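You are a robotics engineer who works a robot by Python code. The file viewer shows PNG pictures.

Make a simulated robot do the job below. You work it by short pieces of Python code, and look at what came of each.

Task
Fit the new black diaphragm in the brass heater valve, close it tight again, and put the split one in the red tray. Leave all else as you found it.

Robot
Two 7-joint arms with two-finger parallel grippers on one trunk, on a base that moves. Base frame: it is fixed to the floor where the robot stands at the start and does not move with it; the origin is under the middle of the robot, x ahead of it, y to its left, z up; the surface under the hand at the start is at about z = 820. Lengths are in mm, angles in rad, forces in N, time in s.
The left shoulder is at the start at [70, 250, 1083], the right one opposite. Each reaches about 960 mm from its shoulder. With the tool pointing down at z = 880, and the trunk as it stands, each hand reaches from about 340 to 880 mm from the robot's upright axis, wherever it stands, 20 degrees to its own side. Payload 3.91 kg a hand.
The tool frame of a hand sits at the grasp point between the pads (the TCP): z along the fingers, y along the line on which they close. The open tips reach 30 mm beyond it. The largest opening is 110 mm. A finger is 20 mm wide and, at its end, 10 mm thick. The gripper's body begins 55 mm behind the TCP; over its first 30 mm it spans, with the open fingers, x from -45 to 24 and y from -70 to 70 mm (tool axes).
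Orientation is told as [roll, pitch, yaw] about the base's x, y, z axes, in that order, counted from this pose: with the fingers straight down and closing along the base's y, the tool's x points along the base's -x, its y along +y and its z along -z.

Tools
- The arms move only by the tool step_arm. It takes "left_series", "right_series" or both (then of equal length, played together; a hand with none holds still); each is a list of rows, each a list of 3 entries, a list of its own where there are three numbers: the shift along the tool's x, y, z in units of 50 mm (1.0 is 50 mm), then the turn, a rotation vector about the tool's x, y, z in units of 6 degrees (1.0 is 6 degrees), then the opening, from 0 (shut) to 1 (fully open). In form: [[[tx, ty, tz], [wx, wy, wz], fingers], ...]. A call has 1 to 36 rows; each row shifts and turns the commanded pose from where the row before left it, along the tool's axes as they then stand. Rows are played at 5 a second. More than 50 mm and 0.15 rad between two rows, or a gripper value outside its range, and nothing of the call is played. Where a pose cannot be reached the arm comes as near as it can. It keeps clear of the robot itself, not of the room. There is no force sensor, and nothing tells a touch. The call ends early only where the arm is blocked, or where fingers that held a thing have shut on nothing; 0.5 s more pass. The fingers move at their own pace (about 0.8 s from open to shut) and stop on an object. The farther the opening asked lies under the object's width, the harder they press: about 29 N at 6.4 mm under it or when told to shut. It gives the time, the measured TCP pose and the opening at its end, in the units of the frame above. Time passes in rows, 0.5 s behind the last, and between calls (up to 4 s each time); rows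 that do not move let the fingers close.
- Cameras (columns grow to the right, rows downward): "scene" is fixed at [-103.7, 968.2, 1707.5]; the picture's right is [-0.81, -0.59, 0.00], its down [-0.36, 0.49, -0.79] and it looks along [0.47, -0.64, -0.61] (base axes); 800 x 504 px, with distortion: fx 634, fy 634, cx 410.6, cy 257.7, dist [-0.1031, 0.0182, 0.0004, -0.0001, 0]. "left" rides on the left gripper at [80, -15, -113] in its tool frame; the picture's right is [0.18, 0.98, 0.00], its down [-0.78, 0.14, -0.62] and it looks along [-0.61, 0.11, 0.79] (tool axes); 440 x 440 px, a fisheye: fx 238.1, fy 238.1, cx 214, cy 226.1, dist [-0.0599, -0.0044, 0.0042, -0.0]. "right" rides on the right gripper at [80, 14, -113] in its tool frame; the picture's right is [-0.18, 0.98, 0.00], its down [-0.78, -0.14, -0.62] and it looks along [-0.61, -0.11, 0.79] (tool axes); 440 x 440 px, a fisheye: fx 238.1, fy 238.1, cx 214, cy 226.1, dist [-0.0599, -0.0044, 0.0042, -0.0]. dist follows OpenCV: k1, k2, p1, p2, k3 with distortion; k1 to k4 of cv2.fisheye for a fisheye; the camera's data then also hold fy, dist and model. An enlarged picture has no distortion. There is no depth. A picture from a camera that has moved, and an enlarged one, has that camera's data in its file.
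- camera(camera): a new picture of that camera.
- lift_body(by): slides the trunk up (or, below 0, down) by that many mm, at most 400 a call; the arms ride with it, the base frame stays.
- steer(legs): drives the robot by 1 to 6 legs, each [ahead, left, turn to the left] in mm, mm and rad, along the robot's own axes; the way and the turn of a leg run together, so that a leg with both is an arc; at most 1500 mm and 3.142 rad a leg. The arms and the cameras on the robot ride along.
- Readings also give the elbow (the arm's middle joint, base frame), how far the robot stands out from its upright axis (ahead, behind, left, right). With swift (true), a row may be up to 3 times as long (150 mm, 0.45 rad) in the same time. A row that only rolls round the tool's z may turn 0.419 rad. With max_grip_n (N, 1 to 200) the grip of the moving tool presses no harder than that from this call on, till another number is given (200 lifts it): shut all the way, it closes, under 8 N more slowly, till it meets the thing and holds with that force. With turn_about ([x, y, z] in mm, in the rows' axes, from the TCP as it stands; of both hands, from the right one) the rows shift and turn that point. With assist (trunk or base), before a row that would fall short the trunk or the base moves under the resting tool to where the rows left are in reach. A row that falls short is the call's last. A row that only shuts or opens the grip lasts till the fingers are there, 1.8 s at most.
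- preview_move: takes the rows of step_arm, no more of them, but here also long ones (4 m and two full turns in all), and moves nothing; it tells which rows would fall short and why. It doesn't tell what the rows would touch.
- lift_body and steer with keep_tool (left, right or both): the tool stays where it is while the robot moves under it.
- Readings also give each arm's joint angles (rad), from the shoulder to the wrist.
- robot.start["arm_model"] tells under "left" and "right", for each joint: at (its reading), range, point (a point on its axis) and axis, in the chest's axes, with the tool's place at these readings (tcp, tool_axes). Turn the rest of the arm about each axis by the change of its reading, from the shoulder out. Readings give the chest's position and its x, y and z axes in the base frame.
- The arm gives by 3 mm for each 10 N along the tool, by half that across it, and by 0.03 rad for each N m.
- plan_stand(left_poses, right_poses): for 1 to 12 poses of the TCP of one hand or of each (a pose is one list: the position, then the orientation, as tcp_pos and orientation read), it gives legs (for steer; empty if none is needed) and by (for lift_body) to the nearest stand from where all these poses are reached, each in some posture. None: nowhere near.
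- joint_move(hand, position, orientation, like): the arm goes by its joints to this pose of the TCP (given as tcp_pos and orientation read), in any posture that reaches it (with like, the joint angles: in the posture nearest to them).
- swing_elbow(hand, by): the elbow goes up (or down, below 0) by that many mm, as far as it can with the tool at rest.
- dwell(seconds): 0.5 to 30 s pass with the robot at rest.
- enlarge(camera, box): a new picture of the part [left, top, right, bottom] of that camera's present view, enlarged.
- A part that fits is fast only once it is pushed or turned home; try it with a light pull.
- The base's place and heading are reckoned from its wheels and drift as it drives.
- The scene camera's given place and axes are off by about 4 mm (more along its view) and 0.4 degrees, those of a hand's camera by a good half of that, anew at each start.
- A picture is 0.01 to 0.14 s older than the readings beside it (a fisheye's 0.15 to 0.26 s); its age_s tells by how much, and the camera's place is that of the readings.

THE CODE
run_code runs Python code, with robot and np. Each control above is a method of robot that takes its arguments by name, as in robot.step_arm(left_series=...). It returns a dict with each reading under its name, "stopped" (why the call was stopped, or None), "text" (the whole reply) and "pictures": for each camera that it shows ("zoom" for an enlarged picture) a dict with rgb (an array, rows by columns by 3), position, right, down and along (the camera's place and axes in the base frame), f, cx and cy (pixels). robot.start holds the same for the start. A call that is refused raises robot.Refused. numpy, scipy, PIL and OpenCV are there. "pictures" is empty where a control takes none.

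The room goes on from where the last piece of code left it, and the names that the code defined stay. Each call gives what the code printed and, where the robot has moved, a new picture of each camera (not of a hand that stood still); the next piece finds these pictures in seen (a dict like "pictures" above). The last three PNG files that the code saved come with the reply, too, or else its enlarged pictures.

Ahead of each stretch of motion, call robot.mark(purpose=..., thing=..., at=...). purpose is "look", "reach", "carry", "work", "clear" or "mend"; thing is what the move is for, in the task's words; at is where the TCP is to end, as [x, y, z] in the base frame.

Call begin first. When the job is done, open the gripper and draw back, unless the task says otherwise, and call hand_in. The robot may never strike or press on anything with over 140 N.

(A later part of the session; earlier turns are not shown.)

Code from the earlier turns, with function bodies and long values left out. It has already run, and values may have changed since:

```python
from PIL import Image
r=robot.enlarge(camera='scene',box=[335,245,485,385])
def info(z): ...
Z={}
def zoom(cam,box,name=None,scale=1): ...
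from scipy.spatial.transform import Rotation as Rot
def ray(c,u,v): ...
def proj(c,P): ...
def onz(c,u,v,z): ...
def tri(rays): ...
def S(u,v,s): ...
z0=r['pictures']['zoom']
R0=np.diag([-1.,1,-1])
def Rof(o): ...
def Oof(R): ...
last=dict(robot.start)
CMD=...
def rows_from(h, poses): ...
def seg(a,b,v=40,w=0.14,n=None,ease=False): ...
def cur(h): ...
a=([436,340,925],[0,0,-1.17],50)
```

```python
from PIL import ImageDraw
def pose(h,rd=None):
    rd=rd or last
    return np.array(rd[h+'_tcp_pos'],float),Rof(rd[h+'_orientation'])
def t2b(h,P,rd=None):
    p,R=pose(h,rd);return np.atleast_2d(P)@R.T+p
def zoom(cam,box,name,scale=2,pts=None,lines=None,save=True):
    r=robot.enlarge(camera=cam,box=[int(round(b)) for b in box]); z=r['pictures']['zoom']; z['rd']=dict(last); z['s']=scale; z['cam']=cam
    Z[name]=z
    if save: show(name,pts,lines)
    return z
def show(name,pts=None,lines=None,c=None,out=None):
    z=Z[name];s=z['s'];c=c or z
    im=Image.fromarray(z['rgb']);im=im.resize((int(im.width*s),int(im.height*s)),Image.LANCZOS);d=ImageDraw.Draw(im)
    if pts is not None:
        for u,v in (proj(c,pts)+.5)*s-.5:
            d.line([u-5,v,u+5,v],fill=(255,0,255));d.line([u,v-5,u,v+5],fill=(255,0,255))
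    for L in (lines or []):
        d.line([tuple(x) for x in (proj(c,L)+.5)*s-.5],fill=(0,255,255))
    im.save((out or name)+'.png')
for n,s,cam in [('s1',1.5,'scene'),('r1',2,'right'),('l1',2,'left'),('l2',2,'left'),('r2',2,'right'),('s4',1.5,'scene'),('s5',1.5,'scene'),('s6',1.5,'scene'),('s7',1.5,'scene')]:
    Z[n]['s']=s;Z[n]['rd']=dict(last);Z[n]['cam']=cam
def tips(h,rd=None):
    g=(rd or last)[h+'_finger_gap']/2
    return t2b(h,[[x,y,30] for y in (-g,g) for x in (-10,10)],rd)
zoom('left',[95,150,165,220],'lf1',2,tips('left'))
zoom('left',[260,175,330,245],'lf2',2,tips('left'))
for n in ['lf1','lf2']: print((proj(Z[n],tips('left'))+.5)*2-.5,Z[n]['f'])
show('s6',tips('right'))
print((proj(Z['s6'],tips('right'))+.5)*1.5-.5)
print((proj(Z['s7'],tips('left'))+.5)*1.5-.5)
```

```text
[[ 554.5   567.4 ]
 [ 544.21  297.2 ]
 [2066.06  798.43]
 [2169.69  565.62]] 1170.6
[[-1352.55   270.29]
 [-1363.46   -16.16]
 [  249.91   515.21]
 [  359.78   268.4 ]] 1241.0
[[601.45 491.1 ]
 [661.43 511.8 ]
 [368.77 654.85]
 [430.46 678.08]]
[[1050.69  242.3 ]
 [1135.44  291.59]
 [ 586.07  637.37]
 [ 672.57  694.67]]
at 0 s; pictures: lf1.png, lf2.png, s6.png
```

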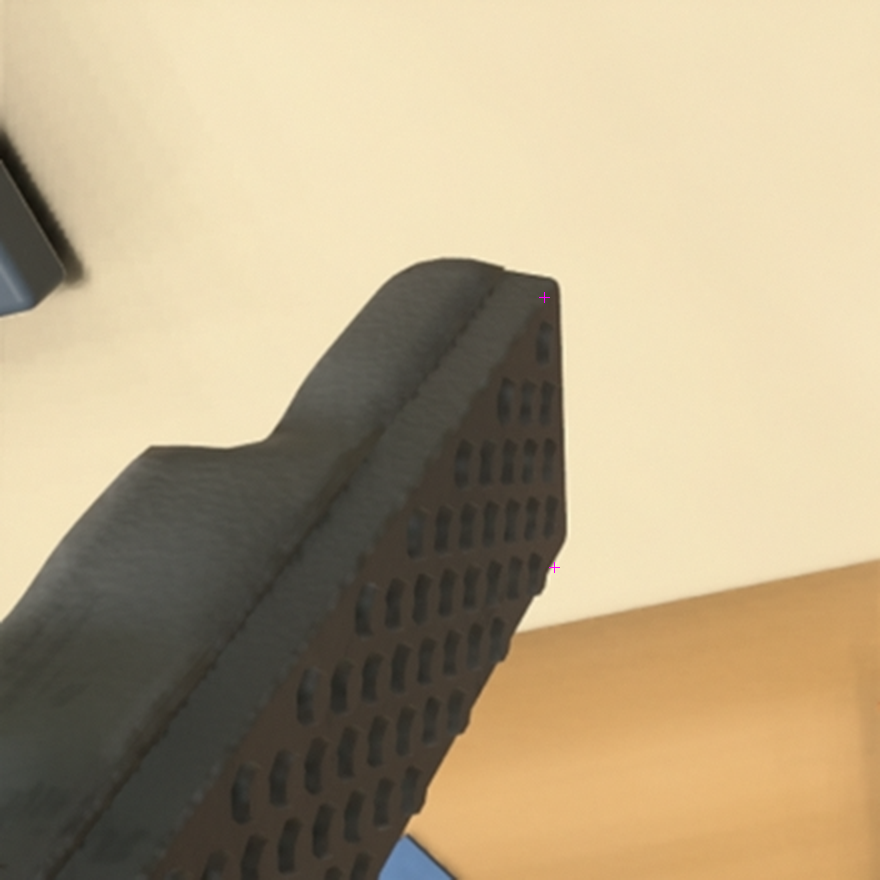

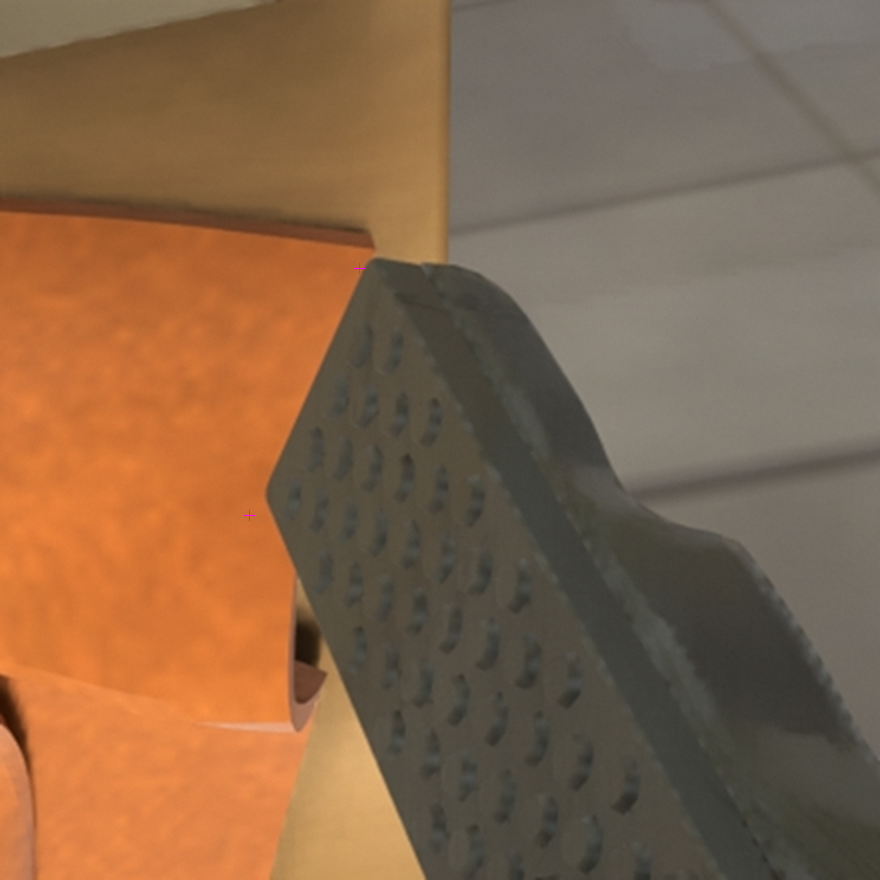

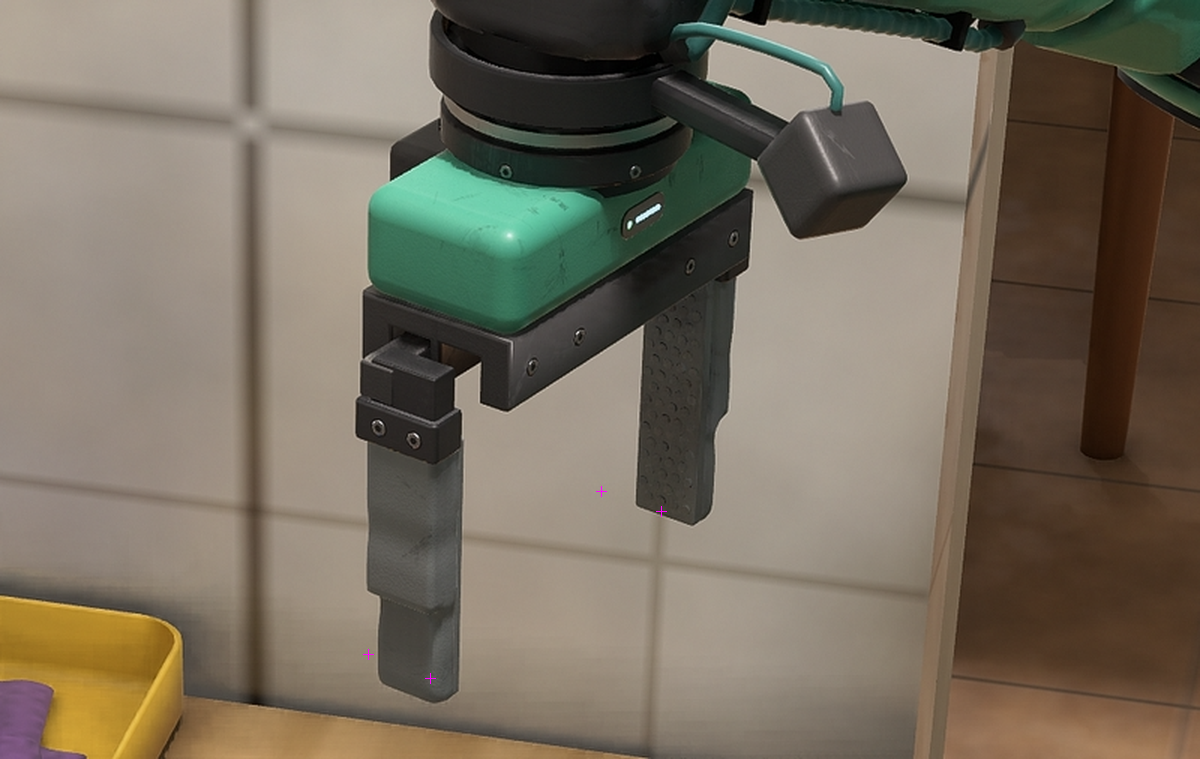

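```python
LOG=[]
def go(left=None,right=None,quiet=False,**kw):
    global last
    a={}
    if left: a['left_series']=rows_from('left',left)
    if right: a['right_series']=rows_from('right',right)
    r=robot.step_arm(**a,**kw); last=dict(r)
    for h,ps in (('left',left),('right',right)):
        if ps:
            CMD[h]=dict(p=np.array(ps[-1][0],float),o=np.array(ps[-1][1],float),g=ps[-1][2])
            e=np.array(r[h+'_orientation'])-CMD[h]['o'];e=(e+np.pi)%(2*np.pi)-np.pi
            LOG.append((h,CMD[h]['p'].copy(),CMD[h]['o'].copy(),{k:v for k,v in r.items() if k!='pictures'}))
            if not quiet: print(h,'t',r['time'],'pos',r[h+'_tcp_pos'],'ori',r[h+'_orientation'],'gap',r[h+'_finger_gap'],'| dpos',np.array(r[h+'_tcp_pos'])-CMD[h]['p'],'dori mrad',e*1000,'\n    q',r[h+'_joint angles'],'elbow',r[h+'_elbow'],'chest',r['chest position'])
    if r['stopped']: print('STOPPED',r['stopped'],r['text'])
    return r
robot.mark(purpose='reach',thing='near wing nut of the heater valve',at=[436,340,924])
r=go(left=seg(cur('left'),([436,340,960],[0,0,-1.17],44),n=13,ease=True),right=seg(cur('right'),([470,-10,1070],[0,0,0.4],50),n=13,ease=True))
```

```text
left t 3.9 pos [436.4, 340.4, 958.5] ori [-0.003, 0.003, -1.169] gap 43.5 | dpos [ 0.4  0.4 -1.5] dori mrad [-3.  3.  1.] 
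    q [-0.517, 2.075, 0.534, 2.218, 1.901, -1.285, -0.314] elbow [184.3, 594.5, 1251.7] chest [3.6, 2.5, 1082.1]
right t 3.9 pos [468.9, -10.1, 1070.6] ori [0.0, 0.001, 0.402] gap 50.5 | dpos [-1.1 -0.1  0.6] dori mrad [0. 1. 2.] 
    q [1.852, 0.363, -1.405, 1.854, -1.241, 1.744, -2.002] elbow [434.0, -374.6, 1192.9] chest [3.6, 2.5, 1082.1]
at 4 s; pictures: scene, right, left
```

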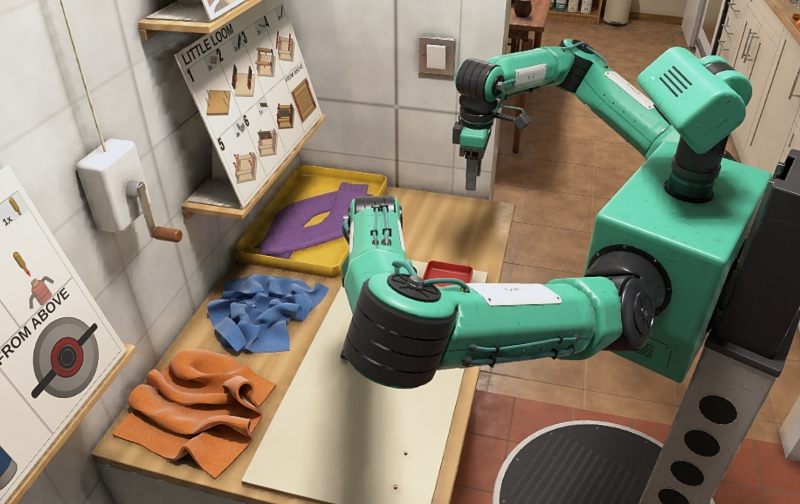

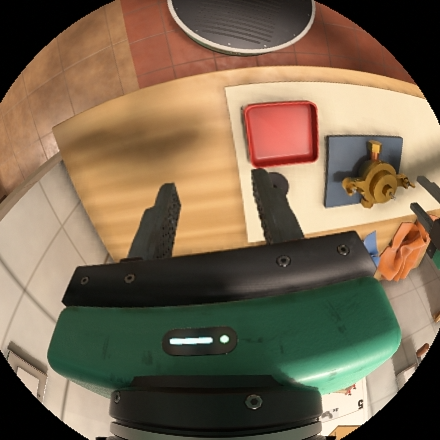

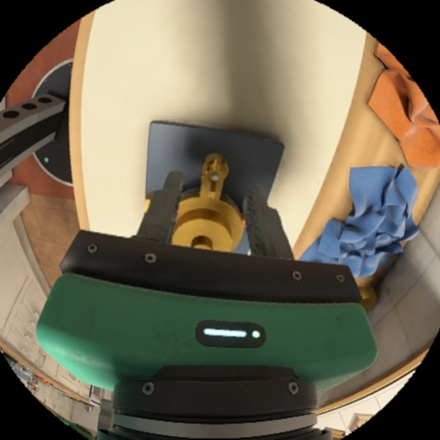

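```python
def zat(cam,P,half,name,scale=2,pts=None,lines=None,save=True):
    c=robot.camera(camera=cam)['pictures'][cam]
    u,v=proj(c,P)[0];H,W=c['rgb'].shape[:2]
    box=[max(0,u-half),max(0,v-half),min(W,u+half),min(H,v+half)]
    return zoom(cam,box,name,scale,pts,lines,save)
A0=[436,340.6,905.6]
zat('left',A0,26,'a1',2,[A0])
zat('left',A0,70,'a1w',2,tips('left'))
zat('right',[436,340,915],22,'a1r',2,np.vstack([[A0],tips('left')]))
print(robot.camera(camera='left')['text'])
```

```text
taken
at 4 s; pictures: a1.png, a1w.png, a1r.png
```

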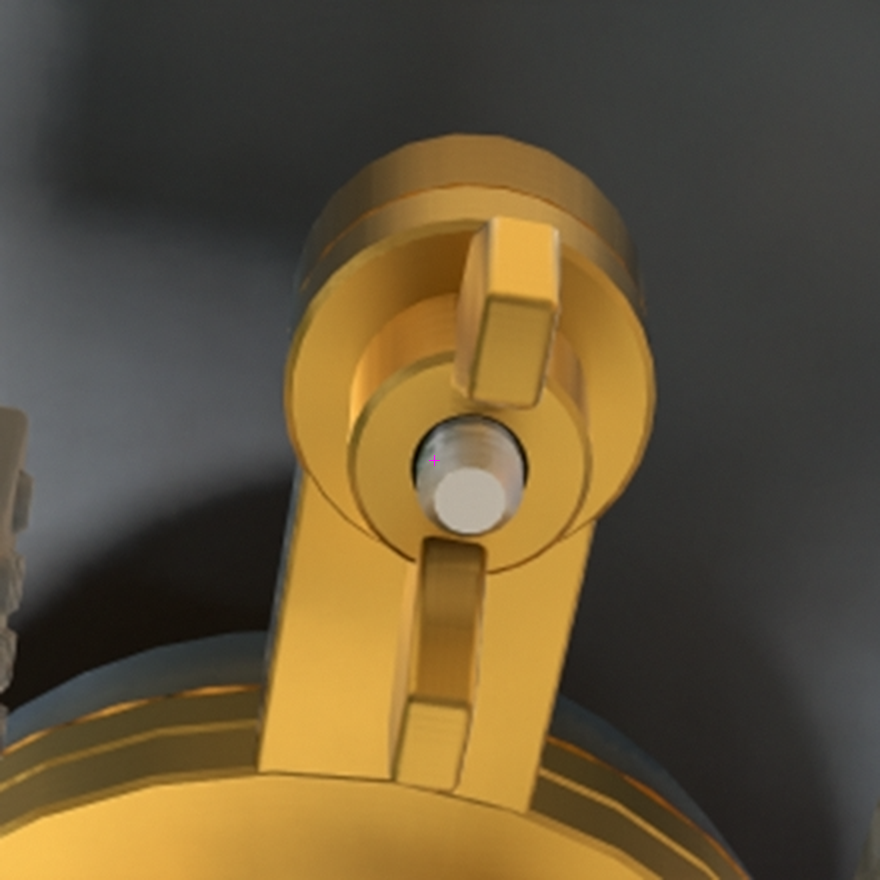

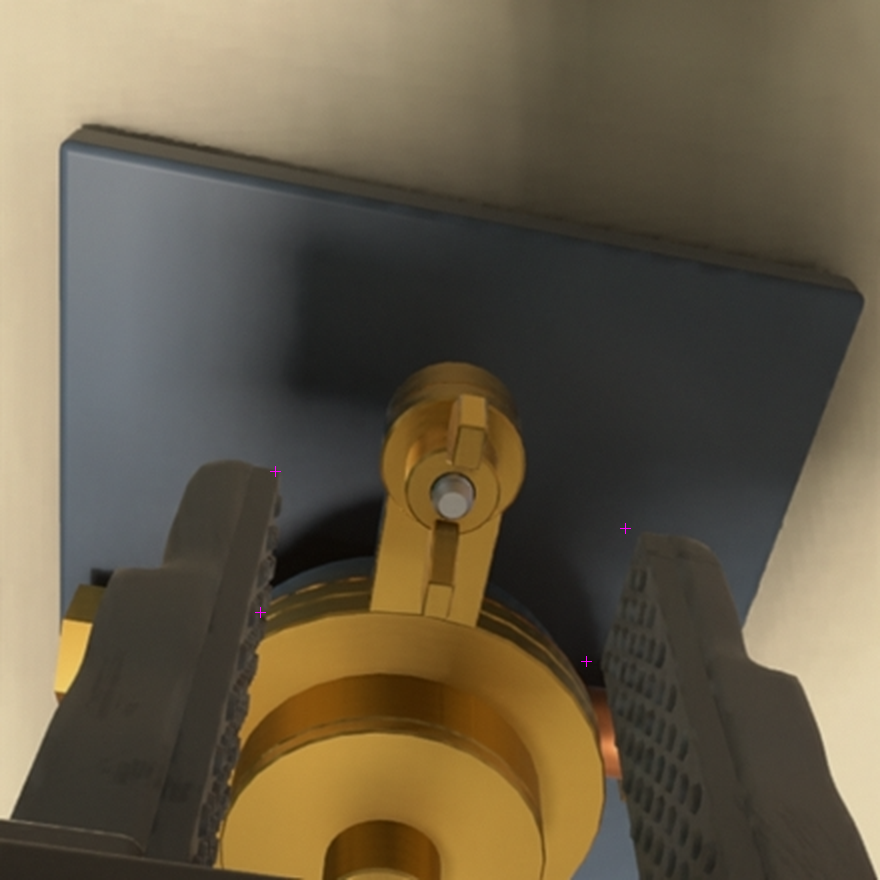

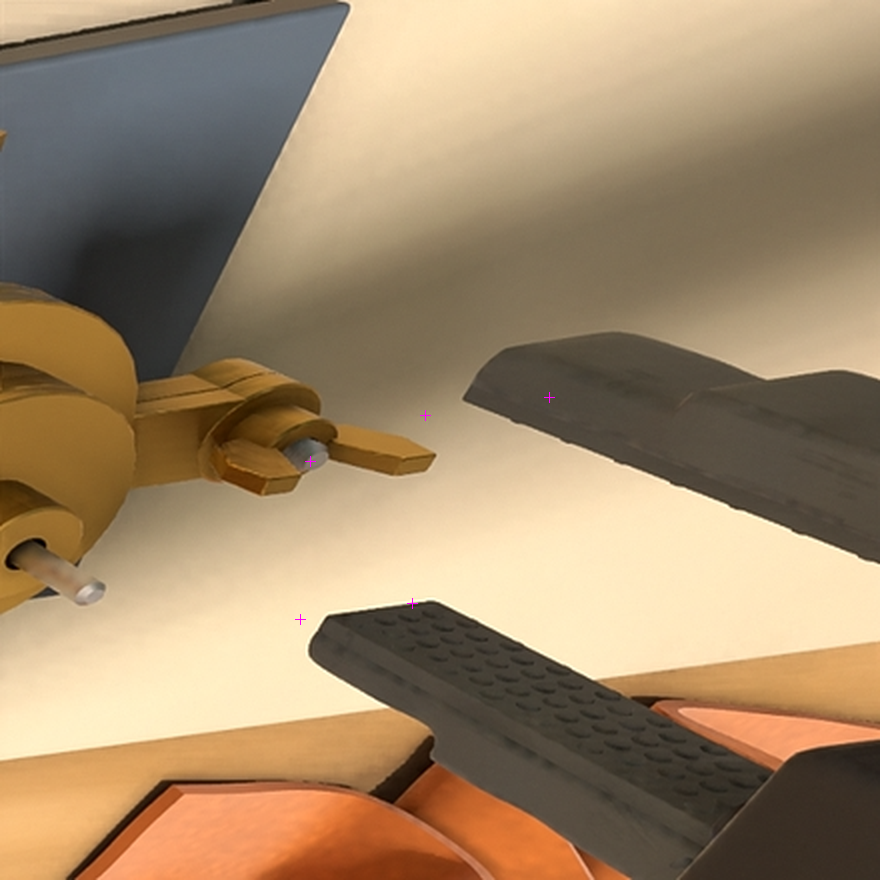

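```python
from scipy.optimize import least_squares
OBS=[]  # (picture, feature, u, v, sigma px)
def ob(n,k,u,v,s=2.): OBS.append((n,k,u,v,s))
for k,v in {'pin':[(606,177),(385,602),(297,584)],'A':[(511,550),(588,418),(641,480)],'B':[(698,95),(74,743),None],
            'c1':[None,(502,76),(686,121)],'c2':[(1062,304),None,(147,294)],'c3':[(406,194),None,(554,717)],'c4':[None,(540,617),None]}.items():
    for n,p in zip(['s1','r1','l1'],v):
        if p: ob(n,k,*p,2 if k[0]!='c' else 4)
ob('r2','c2',681,274,3);ob('r2','c3',862,714,3)
ob('a1','A',469,500);ob('a1w','c1',62,146,4);ob('a1w','c4',862,295,4)
ob('a1r','A',316,458);ob('a1r','pin',92,594);ob('a1r','c1',349,6,4)
ob('lf1',('left',1,-1),558,278,4);ob('lf1',('left',-1,-1),567,540,4);ob('lf2',('left',1,1),372,256,4);ob('lf2',('left',-1,1),264,495,4)
ob('a1w',('left',1,-1),280,467,3);ob('a1w',('left',1,1),642,531,3);ob('a1w',('left',-1,1),603,658,5)
ob('a1r',('left',-1,1),328,615,3);ob('a1r',('left',1,1),436,600,3);ob('a1r',('left',-1,-1),462,400,3)
ob('s6',('right',-1,-1),636,505,2);ob('s6',('right',1,-1),696,525,2);ob('s7',('left',1,1),691,690,3)
CAL={c:np.zeros(6) for c in ('left','right','scene')};PT={}
def corr(z,d=None,e=None):
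    d=CAL[z['cam']] if d is None else d
    M=np.stack([z['right'],z['down'],z['along']],1);c=dict(z)
    p=z['position']+M@d[:3];M=M@Rot.from_rotvec(d[3:]/1000).as_matrix()
    if e is not None:
        t=np.array(z['rd'][z['cam']+'_tcp_pos']);E=Rot.from_rotvec(e[3:6]/1000).as_matrix();p=t+E@(p-t)+e[:3];M=E@M
    c['position']=p;c['right'],c['down'],c['along']=M.T
    return c
def pkey(z,h): return (h,tuple(z['rd'][h+'_tcp_pos']),tuple(z['rd'][h+'_orientation']))
def ba(verbose=True):
    global PT,PE,FIN
    feats=sorted({o[1] for o in OBS if isinstance(o[1],str)})
    pk=sorted({pkey(Z[o[0]],Z[o[0]]['cam']) for o in OBS if Z[o[0]]['cam']!='scene'}|{pkey(Z[o[0]],o[1][0]) for o in OBS if not isinstance(o[1],str)})
    P0=[tri([ray(Z[o[0]],*S(o[2],o[3],Z[o[0]]['s'])) for o in OBS if o[1]==k])[0] for k in feats]
    x0=np.concatenate([np.zeros(18),np.zeros(2),np.zeros(7*len(pk)),np.ravel(P0)])
    def un(x):
        return dict(zip(('left','right','scene'),x[:18].reshape(3,6))),x[18:20],dict(zip(pk,x[20:20+7*len(pk)].reshape(-1,7))),dict(zip(feats,x[20+7*len(pk):].reshape(-1,3)))
    def res(x):
        C,F,E,P=un(x);r=[]
        for n,k,u,v,s in OBS:
            z=Z[n];c=corr(z,C[z['cam']],None if z['cam']=='scene' else E[pkey(z,z['cam'])])
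            if isinstance(k,str): X=P[k]
            else:
                e=E[pkey(z,k[0])];p,R=pose(k[0],z['rd'])
                X=p+e[:3]+Rot.from_rotvec(e[3:6]/1000).as_matrix()@R@np.array([k[1]*(10+F[0]),k[2]*(z['rd'][k[0]+'_finger_gap']+e[6])/2,30+F[1]])
            r+=list((((proj(c,X)[0]+.5)*z['s']-.5)-[u,v])/s)
        for c in C: r+=list(C[c]/(np.array([4,4,8,7,7,7]) if c=='scene' else np.array([2,2,3,4,4,4])))
        r+=list(F/[.3,.5])
        for e in E.values(): r+=list(e/[.5,.5,.5,1.5,1.5,1.5,1.])
        r.append((P['A'][2]-P['B'][2])/.1)
        for k in ('c2','c3','c4'): r.append((P[k][2]-P['c1'][2])/.3)
        return np.array(r)
    s=least_squares(res,x0,loss='soft_l1',f_scale=2);C,FIN,PE,PT=un(s.x);CAL.update(C)
    sd=un(np.sqrt(np.diag(np.linalg.inv(s.jac.T@s.jac))))
    if verbose:
        print('cost',s.cost,'fin',FIN)
        for c in C: print(c,C[c],'+-',sd[0][c])
        for k in PT: print(k,PT[k],'+-',sd[3][k])
        for k in PE: print(k,PE[k])
        rr=res(s.x)
        print([(o[0],o[1],np.round(rr[2*i:2*i+2],1).tolist()) for i,o in enumerate(OBS) if np.abs(rr[2*i:2*i+2]).max()>1.5])
ba()
for n in ('lf1','a1'):
    p,R=pose('left',Z[n]['rd']);print(R.T@(Z[n]['position']-p))
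```

```text
cost 14.957038962979142 fin [-0.32  0.04]
left [-0.88  1.54 -0.73  1.77 -0.34 -3.2 ] +- [0.5  0.6  0.88 3.14 2.69 1.77]
right [ 0.29  0.86  3.52 -2.29 -1.16 -0.09] +- [1.25 1.22 1.58 3.12 3.05 2.73]
scene [ -1.06  -0.43  -0.98   1.5   -4.92 -11.98] +- [3.01 2.86 2.55 2.4  2.55 2.28]
A [438.68 338.08 905.75] +- [0.45 0.45 0.73]
B [490.24 217.12 905.75] +- [0.64 0.68 0.74]
c1 [366.48 332.43 845.92] +- [0.62 0.66 0.99]
c2 [435.71 168.31 845.9 ] +- [0.74 0.94 1.01]
c3 [562.6  222.78 845.94] +- [1.   0.93 1.02]
c4 [492.71 386.5  845.91] +- [0.86 0.81 1.03]
pin [464.36 277.65 939.39] +- [0.48 0.52 0.72]
('left', (410.5, 558.2, 1034.3), (-0.003, 0.001, 0.001)) [-0.06 -0.    0.04 -0.45  0.3  -0.1   0.62]
('left', (436.4, 340.4, 958.5), (-0.003, 0.003, -1.169)) [ 0.08 -0.02  0.15  0.07 -0.1  -0.17  1.68]
('right', (468.9, -10.1, 1070.6), (0.0, 0.001, 0.402)) [ 0.08 -0.13 -0.13 -0.6  -0.18 -0.04  0.  ]
('right', (494.2, 80.5, 1125.9), (-0.002, 0.001, 0.0)) [-0.11  0.14 -0.07  0.51 -0.21 -0.13  0.01]
[('a1w', ('left', 1, 1), [-1.0, -2.4])]
[  79.73  -13.86 -112.08]
[  79.51  -13.53 -113.72]
at 4 s; pictures: none, as the robot has not moved
```

```python
def mount(h):
    s=1 if h=='left' else -1
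    rt=np.array([s*0.1792,0.9838,0]);rt/=np.linalg.norm(rt);al=np.array([-0.6043,s*0.11007,0.7891]);al/=np.linalg.norm(al)
    return np.array([80,-s*14.5,-113.]),np.stack([rt,np.cross(al,rt),al],1)
def toolfromcam(z,h):
    t,M=mount(h);Mc=np.stack([z['right'],z['down'],z['along']],1);R=Rot.from_matrix(Mc@M.T).as_matrix()
    return z['position']-R@t,R
def fk(h,rd):
    m=robot.start['arm_model'][h];q=np.array(rd[h+'_joint angles'])-m['at'];T=np.eye(4)
    for i in range(7):
        a=np.array(m['axis'][i]);R=Rot.from_rotvec(a/np.linalg.norm(a)*q[i]).as_matrix();P=np.array(m['point'][i]);A=np.eye(4);A[:3,:3]=R;A[:3,3]=P-R@P;T=T@A
    C=np.array(rd['chest axes']).T
    return C@(T[:3,:3]@m['tcp']+T[:3,3])+rd['chest position'],C@T[:3,:3]@np.array(m['tool_axes']).T
for n,h in (('lf1','left'),('a1','left'),('a1w','left'),('r1','right'),('a1r','right')):
    p,R=toolfromcam(Z[n],h);p2,R2=fk(h,Z[n]['rd']);print(n,p,Oof(R)*1000,'| read',Z[n]['rd'][h+'_tcp_pos'],Z[n]['rd'][h+'_orientation'],'| fk',p2,Oof(R2)*1000)
print({k:v for k,v in robot.camera(camera='left').items() if k!='pictures'})
def circ(c,r,z,n=48):
    a=np.linspace(0,2*np.pi,n+1);return np.stack([c[0]+r*np.cos(a),c[1]+r*np.sin(a),np.full(n+1,z)],1)
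A=PT['A'];B=PT['B'];V=(A+B)/2
c=corr(Z['a1'])
w1=onz(c,*S(520,303,2),912.5);w2=onz(c,*S(427,786,2),912.5);print(w1,w2,(w1+w2)/2,np.arctan2(*(w2-w1)[1::-1]),np.arctan2(*(B-A)[1::-1]),np.linalg.norm(B-A))
L=[circ(A,7,901.4),circ(A,7,892.3),circ(A,11,892.3),circ(A,11,887),circ(V,38.5,892.3),circ(V,27,907),circ(V,27,892.3),circ(V,9.5,921),circ(V,9.5,907)]
show('a1',lines=L,c=c);show('s1',lines=L,c=corr(Z['s1']))
```

```text
lf1 [ 410.93  558.78 1033.48] [-2.7  -0.27 -0.22] | read [410.5, 558.2, 1034.3] [-0.003, 0.001, 0.001] | fk [ 407.7   557.18 1035.29] [ 1.24 -1.82  1.39]
a1 [437.58 340.12 959.38] [   -1.09     1.37 -1171.67] | read [436.4, 340.4, 958.5] [-0.003, 0.003, -1.169] | fk [433.17 339.05 961.32] [    1.03     3.07 -1170.23]
a1w [437.58 340.12 959.38] [   -1.09     1.37 -1171.67] | read [436.4, 340.4, 958.5] [-0.003, 0.003, -1.169] | fk [433.17 339.05 961.32] [    1.03     3.07 -1170.23]
r1 [ 494.68   81.16 1125.5 ] [-1.19  0.19 -0.13] | read [494.2, 80.5, 1125.9] [-0.002, 0.001, 0.0] | fk [ 490.43   79.2  1126.75] [ 1.28 -2.67  0.36]
a1r [ 468.45   -9.11 1071.83] [  0.62  -0.49 400.08] | read [468.9, -10.1, 1070.6] [0.0, 0.001, 0.402] | fk [ 464.83  -10.75 1071.71] [  1.06  -2.3  402.43]
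{'stopped': None, 'text': 'taken', 'taken': ''}
[432.83 351.62 912.5 ] [444.57 324.76 912.5 ] [438.7  338.19 912.5 ] -1.1588313127957004 -1.1678983725746024 131.49623606606826
at 4 s; pictures: a1.png, s1.png
```

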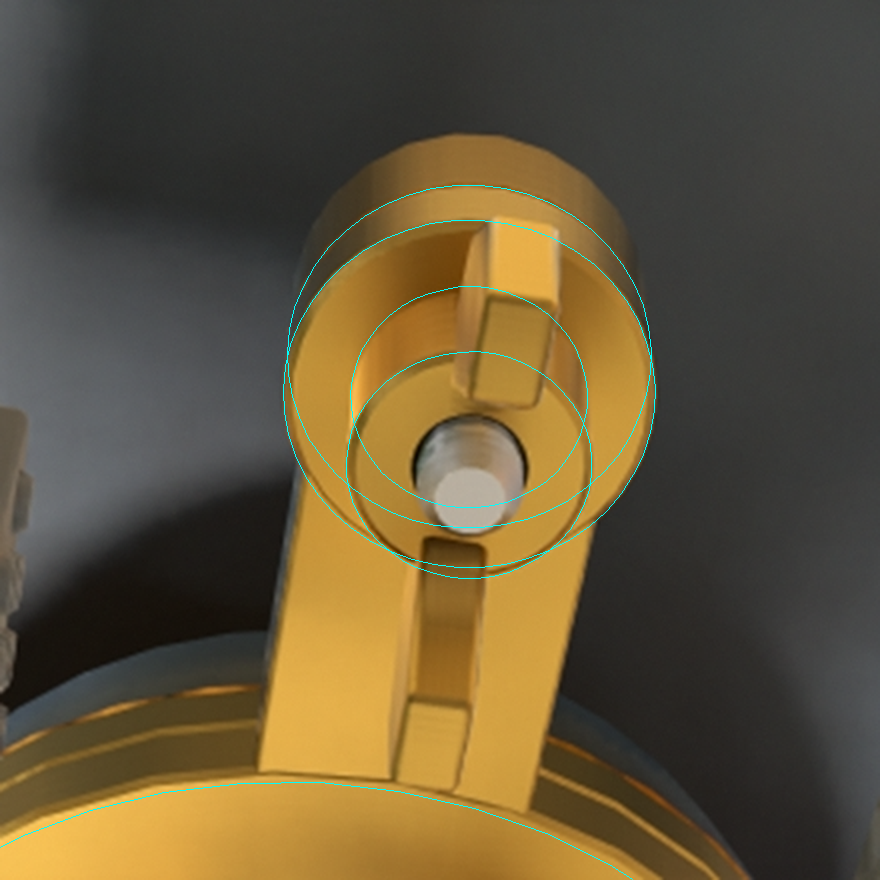

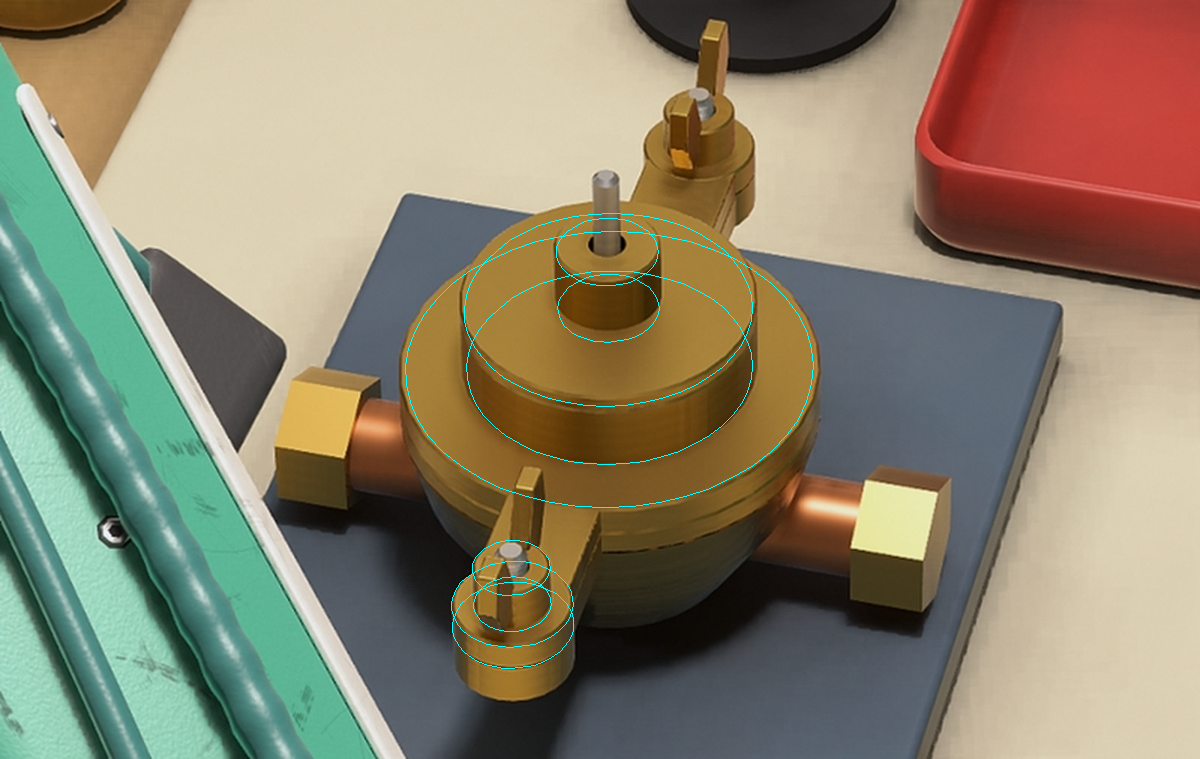

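```python
def truepose(h):
    return toolfromcam(robot.camera(camera=h)['pictures'][h],h)
TP0={'left':toolfromcam(Z['lf1'],'left'),'right':toolfromcam(Z['r1'],'right')}
TP1={'left':toolfromcam(Z['a1'],'left'),'right':toolfromcam(Z['a1r'],'right')}
for n,z in Z.items():
    if 'rd' in z: z['rd']['tp']=TP0 if z['rd']['time']==0 else TP1
last['tp']=TP1
def pose(h,rd=None):
    rd=rd or last
    return rd['tp'][h]
_go=go
def go(left=None,right=None,quiet=False,**kw):
    r=_go(left,right,quiet,**kw)
    last['tp']={h:truepose(h) for h in ('left','right')}
    for h,ps in (('left',left),('right',right)):
        if ps and not quiet:
            p,R=pose(h);e=(Oof(R)-CMD[h]['o']+np.pi)%(2*np.pi)-np.pi
            print('    cam-derived',p,'minus cmd',p-CMD[h]['p'],'mrad',e*1000)
    return r
ba()
A=PT['A'];B=PT['B'];V=(A+B)/2
off=pose('left')[0]-CMD['left']['p']
tgt=np.array([A[0],A[1],A[2]-13.45+31.8])-off*[.6,.6,1]
print(tgt)
r=go(left=seg(cur('left'),(tgt,[0,0,-1.16],42),n=6,ease=True))
zat('left',A,50,'a2',2,save=False);show('a2',np.vstack([[A],tips('left')]),c=corr(Z['a2']))
zat('right',A,16,'a2r',2,save=False);show('a2r',np.vstack([[A],tips('left')]),c=corr(Z['a2r']))
```

```text
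cost 8.665181427659242 fin [-0.26  0.02]
left [-0.06  1.72  0.17  1.64 -1.6  -2.74] +- [0.5  0.59 0.88 3.13 2.71 1.69]
right [ 0.49  1.02  4.05 -2.15 -1.12  1.05] +- [1.26 1.22 1.6  3.11 3.06 2.75]
scene [ -1.83   0.61  -0.36   2.23  -4.85 -12.01] +- [3.05 2.86 2.56 2.4  2.58 2.28]
A [439.22 338.4  905.57] +- [0.45 0.46 0.73]
B [490.81 217.44 905.56] +- [0.64 0.69 0.74]
c1 [367.19 332.84 845.9 ] +- [0.62 0.67 1.  ]
c2 [436.22 168.66 845.87] +- [0.74 0.95 1.02]
c3 [563.12 223.07 845.91] +- [1.   0.94 1.02]
c4 [493.11 386.54 845.9 ] +- [0.87 0.82 1.03]
pin [464.98 277.99 939.21] +- [0.48 0.53 0.72]
('left', (410.5, 558.2, 1034.3), (-0.003, 0.001, 0.001)) [ 0.06 -0.22  0.21 -0.7   0.18  0.2   0.63]
('left', (436.4, 340.4, 958.5), (-0.003, 0.003, -1.169)) [-0.11  0.23 -0.17  0.24 -0.12 -0.27  1.43]
('right', (468.9, -10.1, 1070.6), (0.0, 0.001, 0.402)) [ 0.15 -0.14 -0.11 -0.5  -0.2  -0.34  0.  ]
('right', (494.2, 80.5, 1125.9), (-0.002, 0.001, 0.0)) [-0.12  0.11  0.08  0.42 -0.15  0.05  0.18]
[]
[438.28 338.33 924.54]
left t 5.3 pos [437.6, 339.1, 924.3] ori [-0.003, 0.001, -1.161] gap 43.5 | dpos [-0.68  0.77 -0.24] dori mrad [-3.  1. -1.] 
    q [-0.588, 2.087, 0.504, 2.229, 1.831, -1.204, -0.278] elbow [198.5, 592.2, 1244.0] chest [3.7, 2.7, 1082.1]
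    cam-derived [438.23 338.53 923.71] minus cmd [-0.04  0.2  -0.84] mrad [-2.99  1.88 -1.66]
at 5 s; pictures: scene, left, a2.png, a2r.png
```

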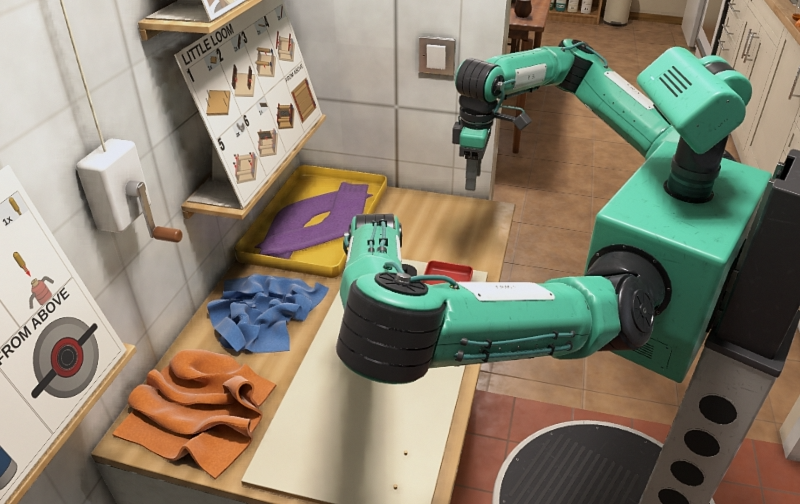

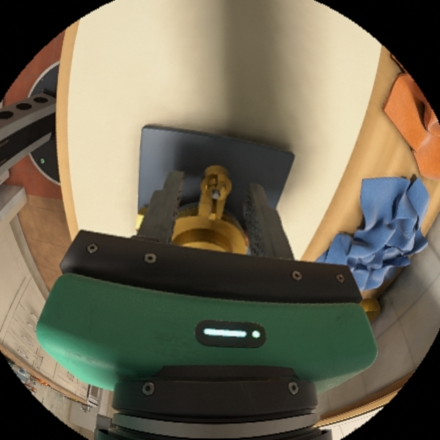

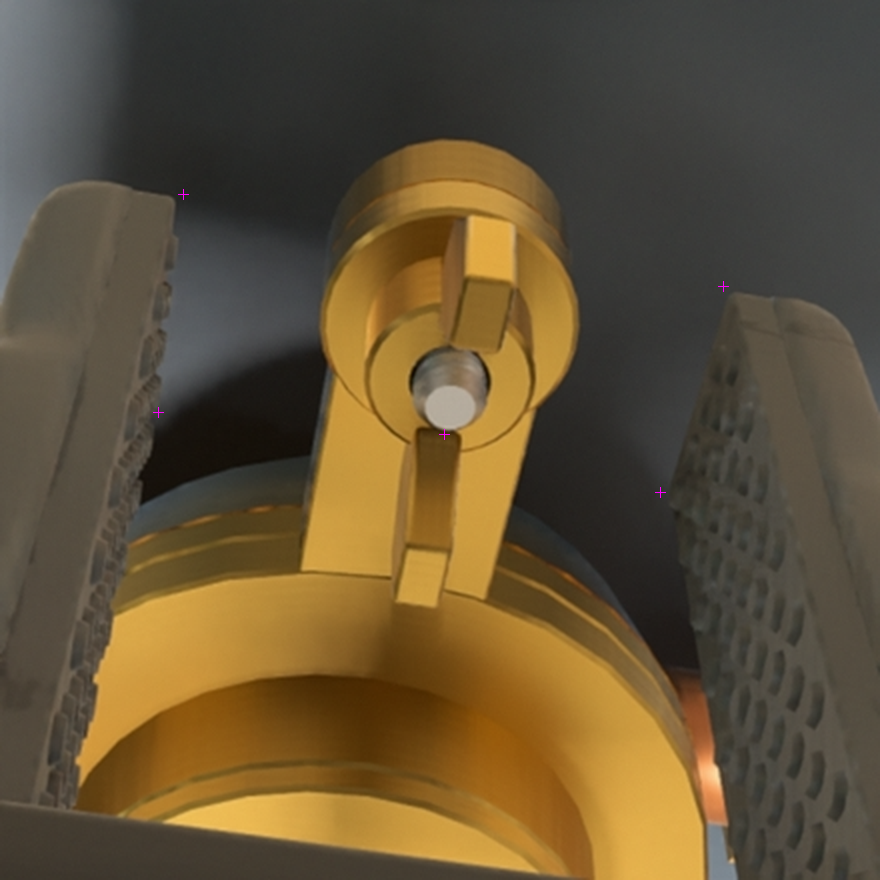

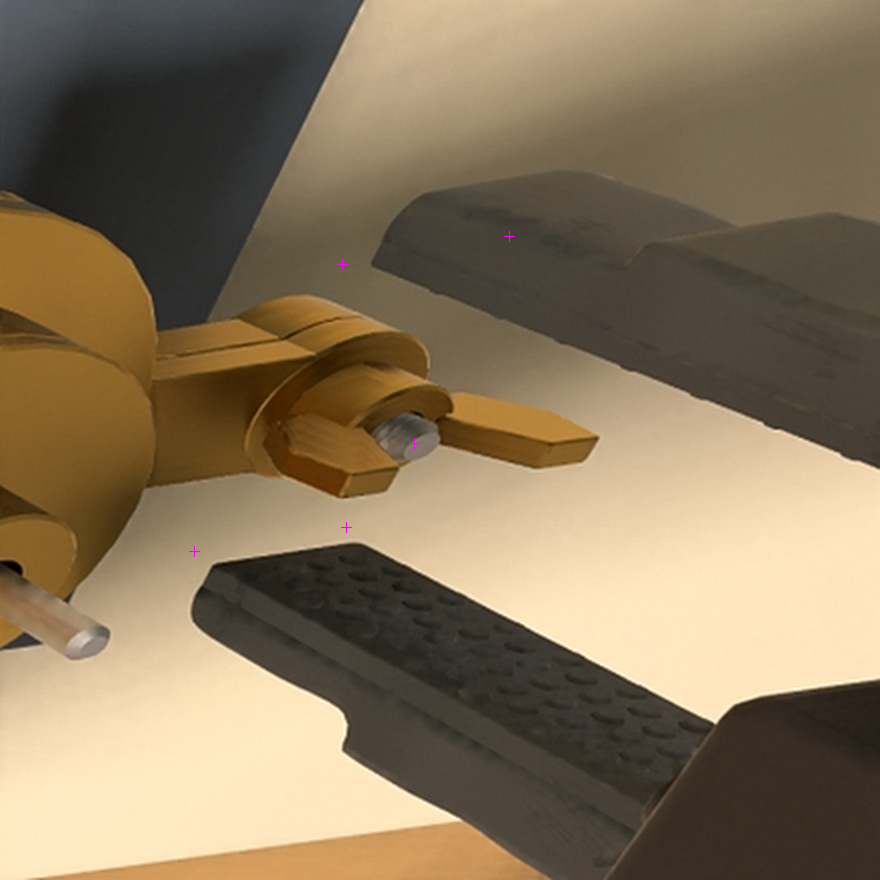

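```python
PID={'left':2,'right':1};MEAS={}
def addmeas(h,i,p,R,w=1): MEAS.setdefault((h,i),[]).append((np.array(p,float),R,w))
def mean_pose(k):
    m=MEAS[k];w=np.array([x[2] for x in m],float)
    return np.average([x[0] for x in m],0,w),Rot.from_matrix([x[1] for x in m]).mean(w).as_matrix(),w.sum()
for n,ids in (('lf1',{'left':0,'right':0}),('a1',{'left':1,'right':1}),('a2',{'left':2,'right':1})):
    rd=Z[n]['rd']
    for h in ids:
        addmeas(h,ids[h],*rd['tp'][h]);addmeas(h,ids[h],rd[h+'_tcp_pos'],Rof(rd[h+'_orientation']))
    for z in Z.values():
        if 'rd' in z and z['rd']['time']==rd['time']: z['rd']['pid']=ids
last['pid']=dict(PID)
def go(left=None,right=None,quiet=False,**kw):
    r=_go(left,right,True,**kw)
    last['tp']={h:truepose(h) for h in ('left','right')}
    for h,ps in (('left',left),('right',right)):
        if ps: PID[h]+=1
        addmeas(h,PID[h],*last['tp'][h]);addmeas(h,PID[h],r[h+'_tcp_pos'],Rof(r[h+'_orientation']))
        if ps:
            p,R,_=mean_pose((h,PID[h]));e=Rot.from_matrix(R@Rof(CMD[h]['o']).T).as_rotvec()
            print(f"{h} #{PID[h]} t={r['time']} cmd",CMD[h]['p'],'yaw %.3f'%CMD[h]['o'][2],'| meas-cmd',p-CMD[h]['p'],'mrad',e*1000,'gap',r[h+'_finger_gap'],'q7',r[h+'_joint angles'][6])
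            if not quiet: print('     q',r[h+'_joint angles'],'elbow',r[h+'_elbow'])
    last['pid']=dict(PID)
    return r
PE={}
def ppose(k,e=None):
    p,R,_=MP[k] if k in MP else mean_pose(k)
    e=PE.get(k,np.zeros(7)) if e is None else e
    return p+e[:3],Rot.from_rotvec(e[3:6]/1000).as_matrix()@R
MP={}
def pkey(z,h): return (h,z['rd']['pid'][h])
def pose(h,rd=None): return ppose((h,(rd or last)['pid'][h]))
def corr(z,d=None,e=None):
    h=z['cam'];d=CAL[h] if d is None else d;c=dict(z)
    if h=='scene': M=np.stack([z['right'],z['down'],z['along']],1);p=z['position']
    else:
        tp,R=ppose(pkey(z,h),e);t,M=mount(h);p=tp+R@t;M=R@M
    c['position']=p+M@d[:3];c['right'],c['down'],c['along']=(M@Rot.from_rotvec(d[3:]/1000).as_matrix()).T
    return c
def ba(verbose=1):
    global PT,PE,FIN,MP
    feats=sorted({o[1] for o in OBS if isinstance(o[1],str)})
    pk=sorted({pkey(Z[o[0]],Z[o[0]]['cam']) for o in OBS if Z[o[0]]['cam']!='scene'}|{pkey(Z[o[0]],o[1][0]) for o in OBS if not isinstance(o[1],str)})
    MP={k:mean_pose(k) for k in pk}
    P0=[PT[k] if k in PT else tri([ray(Z[o[0]],*S(o[2],o[3],Z[o[0]]['s'])) for o in OBS if o[1]==k])[0] for k in feats]
    x0=np.concatenate([CAL['left'],CAL['right'],CAL['scene'],np.zeros(2),np.zeros(7*len(pk)),np.ravel(P0)])
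    def un(x):
        return dict(zip(('left','right','scene'),x[:18].reshape(3,6))),x[18:20],dict(zip(pk,x[20:20+7*len(pk)].reshape(-1,7))),dict(zip(feats,x[20+7*len(pk):].reshape(-1,3)))
    def res(x):
        C,F,E,P=un(x);r=[];cc={}
        for n,k,u,v,s in OBS:
            z=Z[n]
            if n not in cc: cc[n]=corr(z,C[z['cam']],None if z['cam']=='scene' else E[pkey(z,z['cam'])])
            if isinstance(k,str): X=P[k]
            else:
                e=E[pkey(z,k[0])];p,R=ppose(pkey(z,k[0]),e)
                X=p+R@np.array([k[1]*(10+F[0]),k[2]*(z['rd'][k[0]+'_finger_gap']+1+e[6])/2,30+F[1]])
            r+=list((((proj(cc[n],X)[0]+.5)*z['s']-.5)-[u,v])/s)
        for c in C: r+=list(C[c]/(np.array([4,4,8,7,7,7]) if c=='scene' else np.array([2,2,3,4,4,4])))
        r+=list(F/[.3,.5])
        for k,e in E.items():
            q=1/np.sqrt(min(MP[k][2],8));r+=list(e/np.array([.7*q]*3+[1.5*q]*3+[1.]))
        r.append((P['A'][2]-P['B'][2])/.1)
        for k in ('c2','c3','c4'): r.append((P[k][2]-P['c1'][2])/.3)
        return np.array(r)
    s=least_squares(res,x0,loss='soft_l1',f_scale=2);C,FIN,PE,PT=un(s.x);CAL.update(C)
    sd=un(np.sqrt(np.diag(np.linalg.inv(s.jac.T@s.jac))))
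    print('cost %.1f'%s.cost,'fin',FIN)
    for c in C: print(c,C[c],'+-',sd[0][c])
    for k in PT:
        if k[0]!='c' or verbose>1: print(k,PT[k],'+-',sd[3][k])
    if verbose:
        for k in PE: print(k,ppose(k)[0],PE[k])
    rr=res(s.x)
    print([(o[0],o[1],np.round(rr[2*i:2*i+2],1).tolist()) for i,o in enumerate(OBS) if np.abs(rr[2*i:2*i+2]).max()>1.5])
def intool(h,P,rd=None):
    p,R=pose(h,rd);return R.T@(np.array(P)-p)
ob('a2','A',450,407);ob('a2',('left',1,-1),177,197,3);ob('a2',('left',1,1),733,292,3);ob('a2',('left',-1,1),670,495,5)
ob('a2r','A',420,446);ob('a2r','pin',91,644);ob('a2r',('left',-1,1),214,564,3);ob('a2r',('left',1,1),360,542,3);ob('a2r',('left',-1,-1),370,264,3)
ba();print(intool('left',PT['A']))
```

```text
cost 16.1 fin [-0.26  0.07]
left [-0.58  1.88 -0.42  2.19  1.09 -1.64] +- [0.45 0.58 0.82 3.07 2.47 1.56]
right [ 0.29  1.22  3.91 -2.18 -0.72  0.24] +- [1.19 1.19 1.48 2.9  2.9  2.59]
scene [ -0.89  -0.93  -3.49   0.58  -5.32 -12.2 ] +- [2.97 2.83 2.55 2.36 2.49 2.17]
A [438.82 338.58 904.64] +- [0.34 0.38 0.71]
B [490.62 217.25 904.64] +- [0.57 0.63 0.72]
pin [464.67 277.97 938.52] +- [0.37 0.47 0.7 ]
('left', 0) [ 410.64  558.78 1033.74] [-0.08  0.3  -0.15 -0.07  0.13 -0.04  0.17]
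('left', 1) [437.09 340.51 958.43] [ 0.1   0.25 -0.5   0.14 -0.12 -0.11  0.63]
('left', 2) [437.89 338.07 925.7 ] [-0.03 -0.75  1.69 -0.06 -0.   -0.04  0.61]
('right', 0) [ 494.33   81.07 1125.54] [-0.11  0.24 -0.17  0.32 -0.15 -0.05 -0.08]
('right', 1) [ 468.75   -9.57 1071.16] [ 0.05 -0.09 -0.06 -0.16 -0.02 -0.02  0.  ]
[]
[ 0.07  1.12 21.05]
at 5 s; pictures: none, as the robot has not moved
```

```python
zat('left',A,50,'a2b',2,save=False);show('a2b',np.vstack([[PT['A']],tips('left')]),c=corr(Z['a2b']))
zat('right',A,16,'a2rb',2,save=False);show('a2rb',np.vstack([[PT['A']],tips('left')]),c=corr(Z['a2rb']))
for n in ('a2','a2b','a2r','a2rb'): print({k:Z[n][k] for k in ('position','f','cx','cy','age_s')})
```

```text
{'position': array([ 393.5,  406.1, 1036.9]), 'f': 988.6, 'cx': 215.2, 'cy': 328.1, 'age_s': 0.243}
{'position': array([ 393.5,  406.1, 1036.9]), 'f': 988.6, 'cx': 215.2, 'cy': 328.1, 'age_s': 0.243}
{'position': array([ 389.1,  -26.7, 1184.8]), 'f': 1079.5, 'cx': -1056.3, 'cy': 485.9, 'age_s': 0.187}
{'position': array([ 389.1,  -26.7, 1184.8]), 'f': 1079.5, 'cx': -1056.3, 'cy': 485.9, 'age_s': 0.187}
at 5 s; pictures: a2b.png, a2rb.png
```

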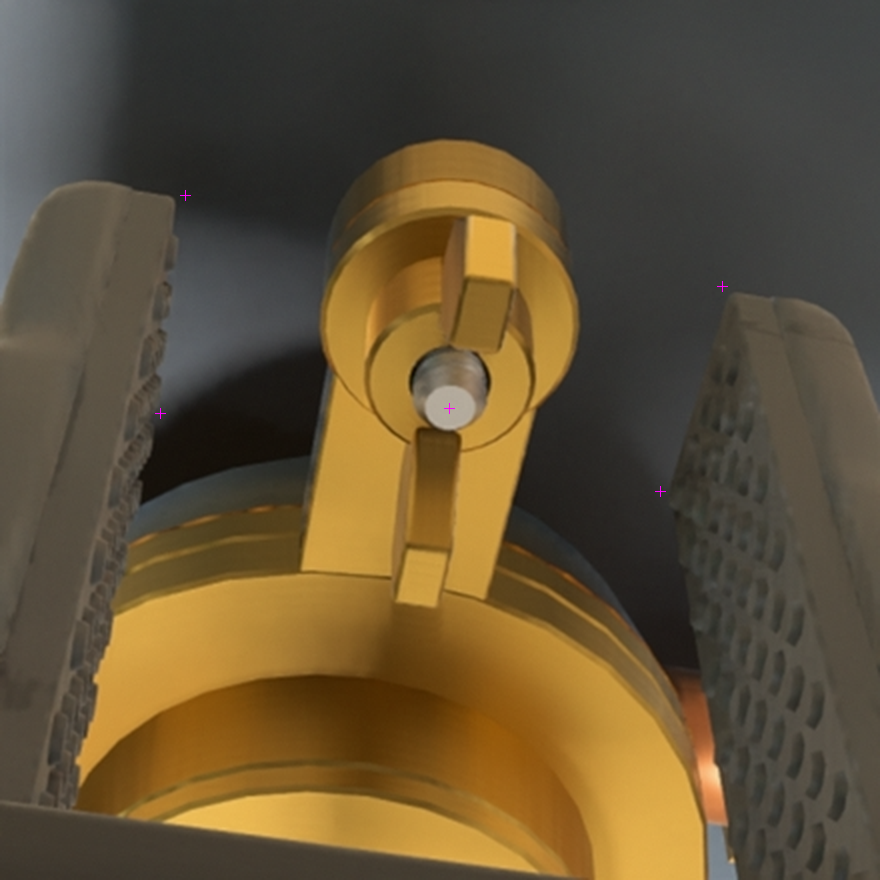

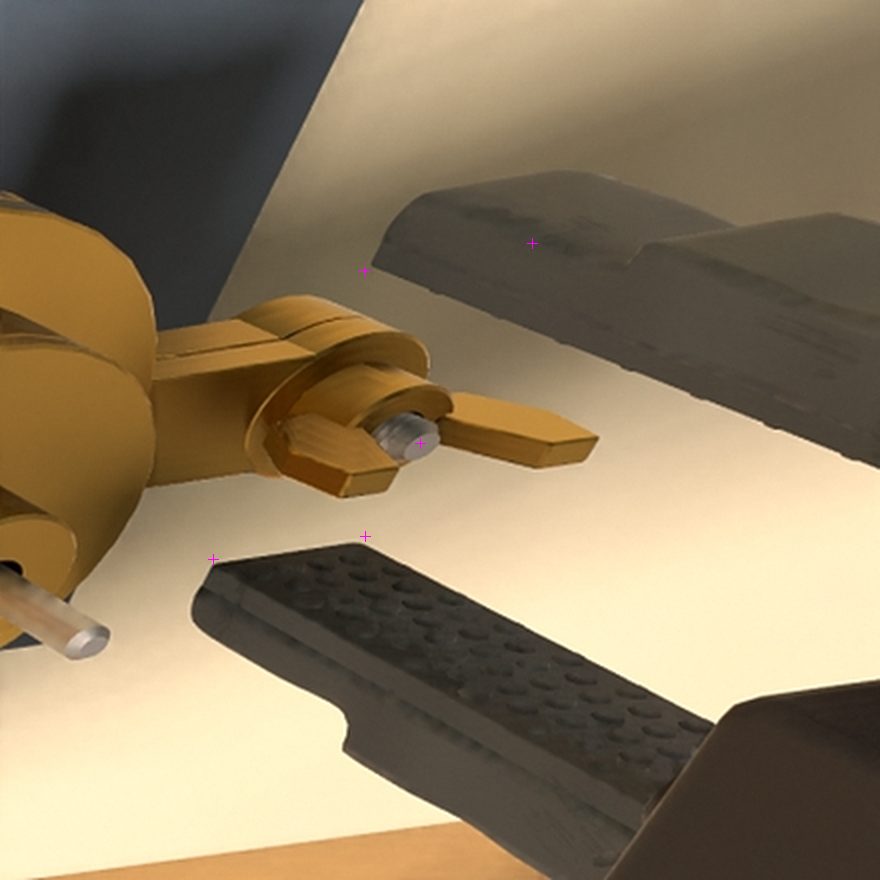

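```python
def rest(sec=0.5,newid=('left',)):
    global last
    r=robot.dwell(seconds=sec);last=dict(r);last['tp']={h:truepose(h) for h in ('left','right')}
    for h in ('left','right'):
        if h in newid:
            PID[h]+=1;MEAS[(h,PID[h])]=list(MEAS[(h,PID[h]-1)])
        addmeas(h,PID[h],*last['tp'][h]);addmeas(h,PID[h],r[h+'_tcp_pos'],Rof(r[h+'_orientation']))
    last['pid']=dict(PID);return r
r=rest();print(r['left_tcp_pos'],r['left_orientation'],last['tp']['left'][0],r['left_finger_gap'],r['right_tcp_pos'],last['tp']['right'][0])
zat('left',A,50,'a3',2,save=False);show('a3',np.vstack([[PT['A']],tips('left')]),c=corr(Z['a3']))
zat('right',A,16,'a3r',2,save=False);show('a3r',np.vstack([[PT['A']],tips('left')]),c=corr(Z['a3r']))
for n in ('a3','a3r'): print({k:Z[n][k] for k in ('position','f','cx','cy','age_s')})
```

```text
[437.5, 339.0, 924.4] [-0.003, 0.001, -1.163] [438.09 338.42 923.8 ] 43.5 [469.0, -10.0, 1070.6] [ 468.44   -8.92 1071.82]
{'position': array([ 393.4,  406. , 1037. ]), 'f': 988.6, 'cx': 215.2, 'cy': 328.1, 'age_s': 0.251}
{'position': array([ 389.1,  -26.8, 1184.8]), 'f': 1079.5, 'cx': -1056.3, 'cy': 485.9, 'age_s': 0.161}
at 6 s; pictures: scene, a3.png, a3r.png
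```

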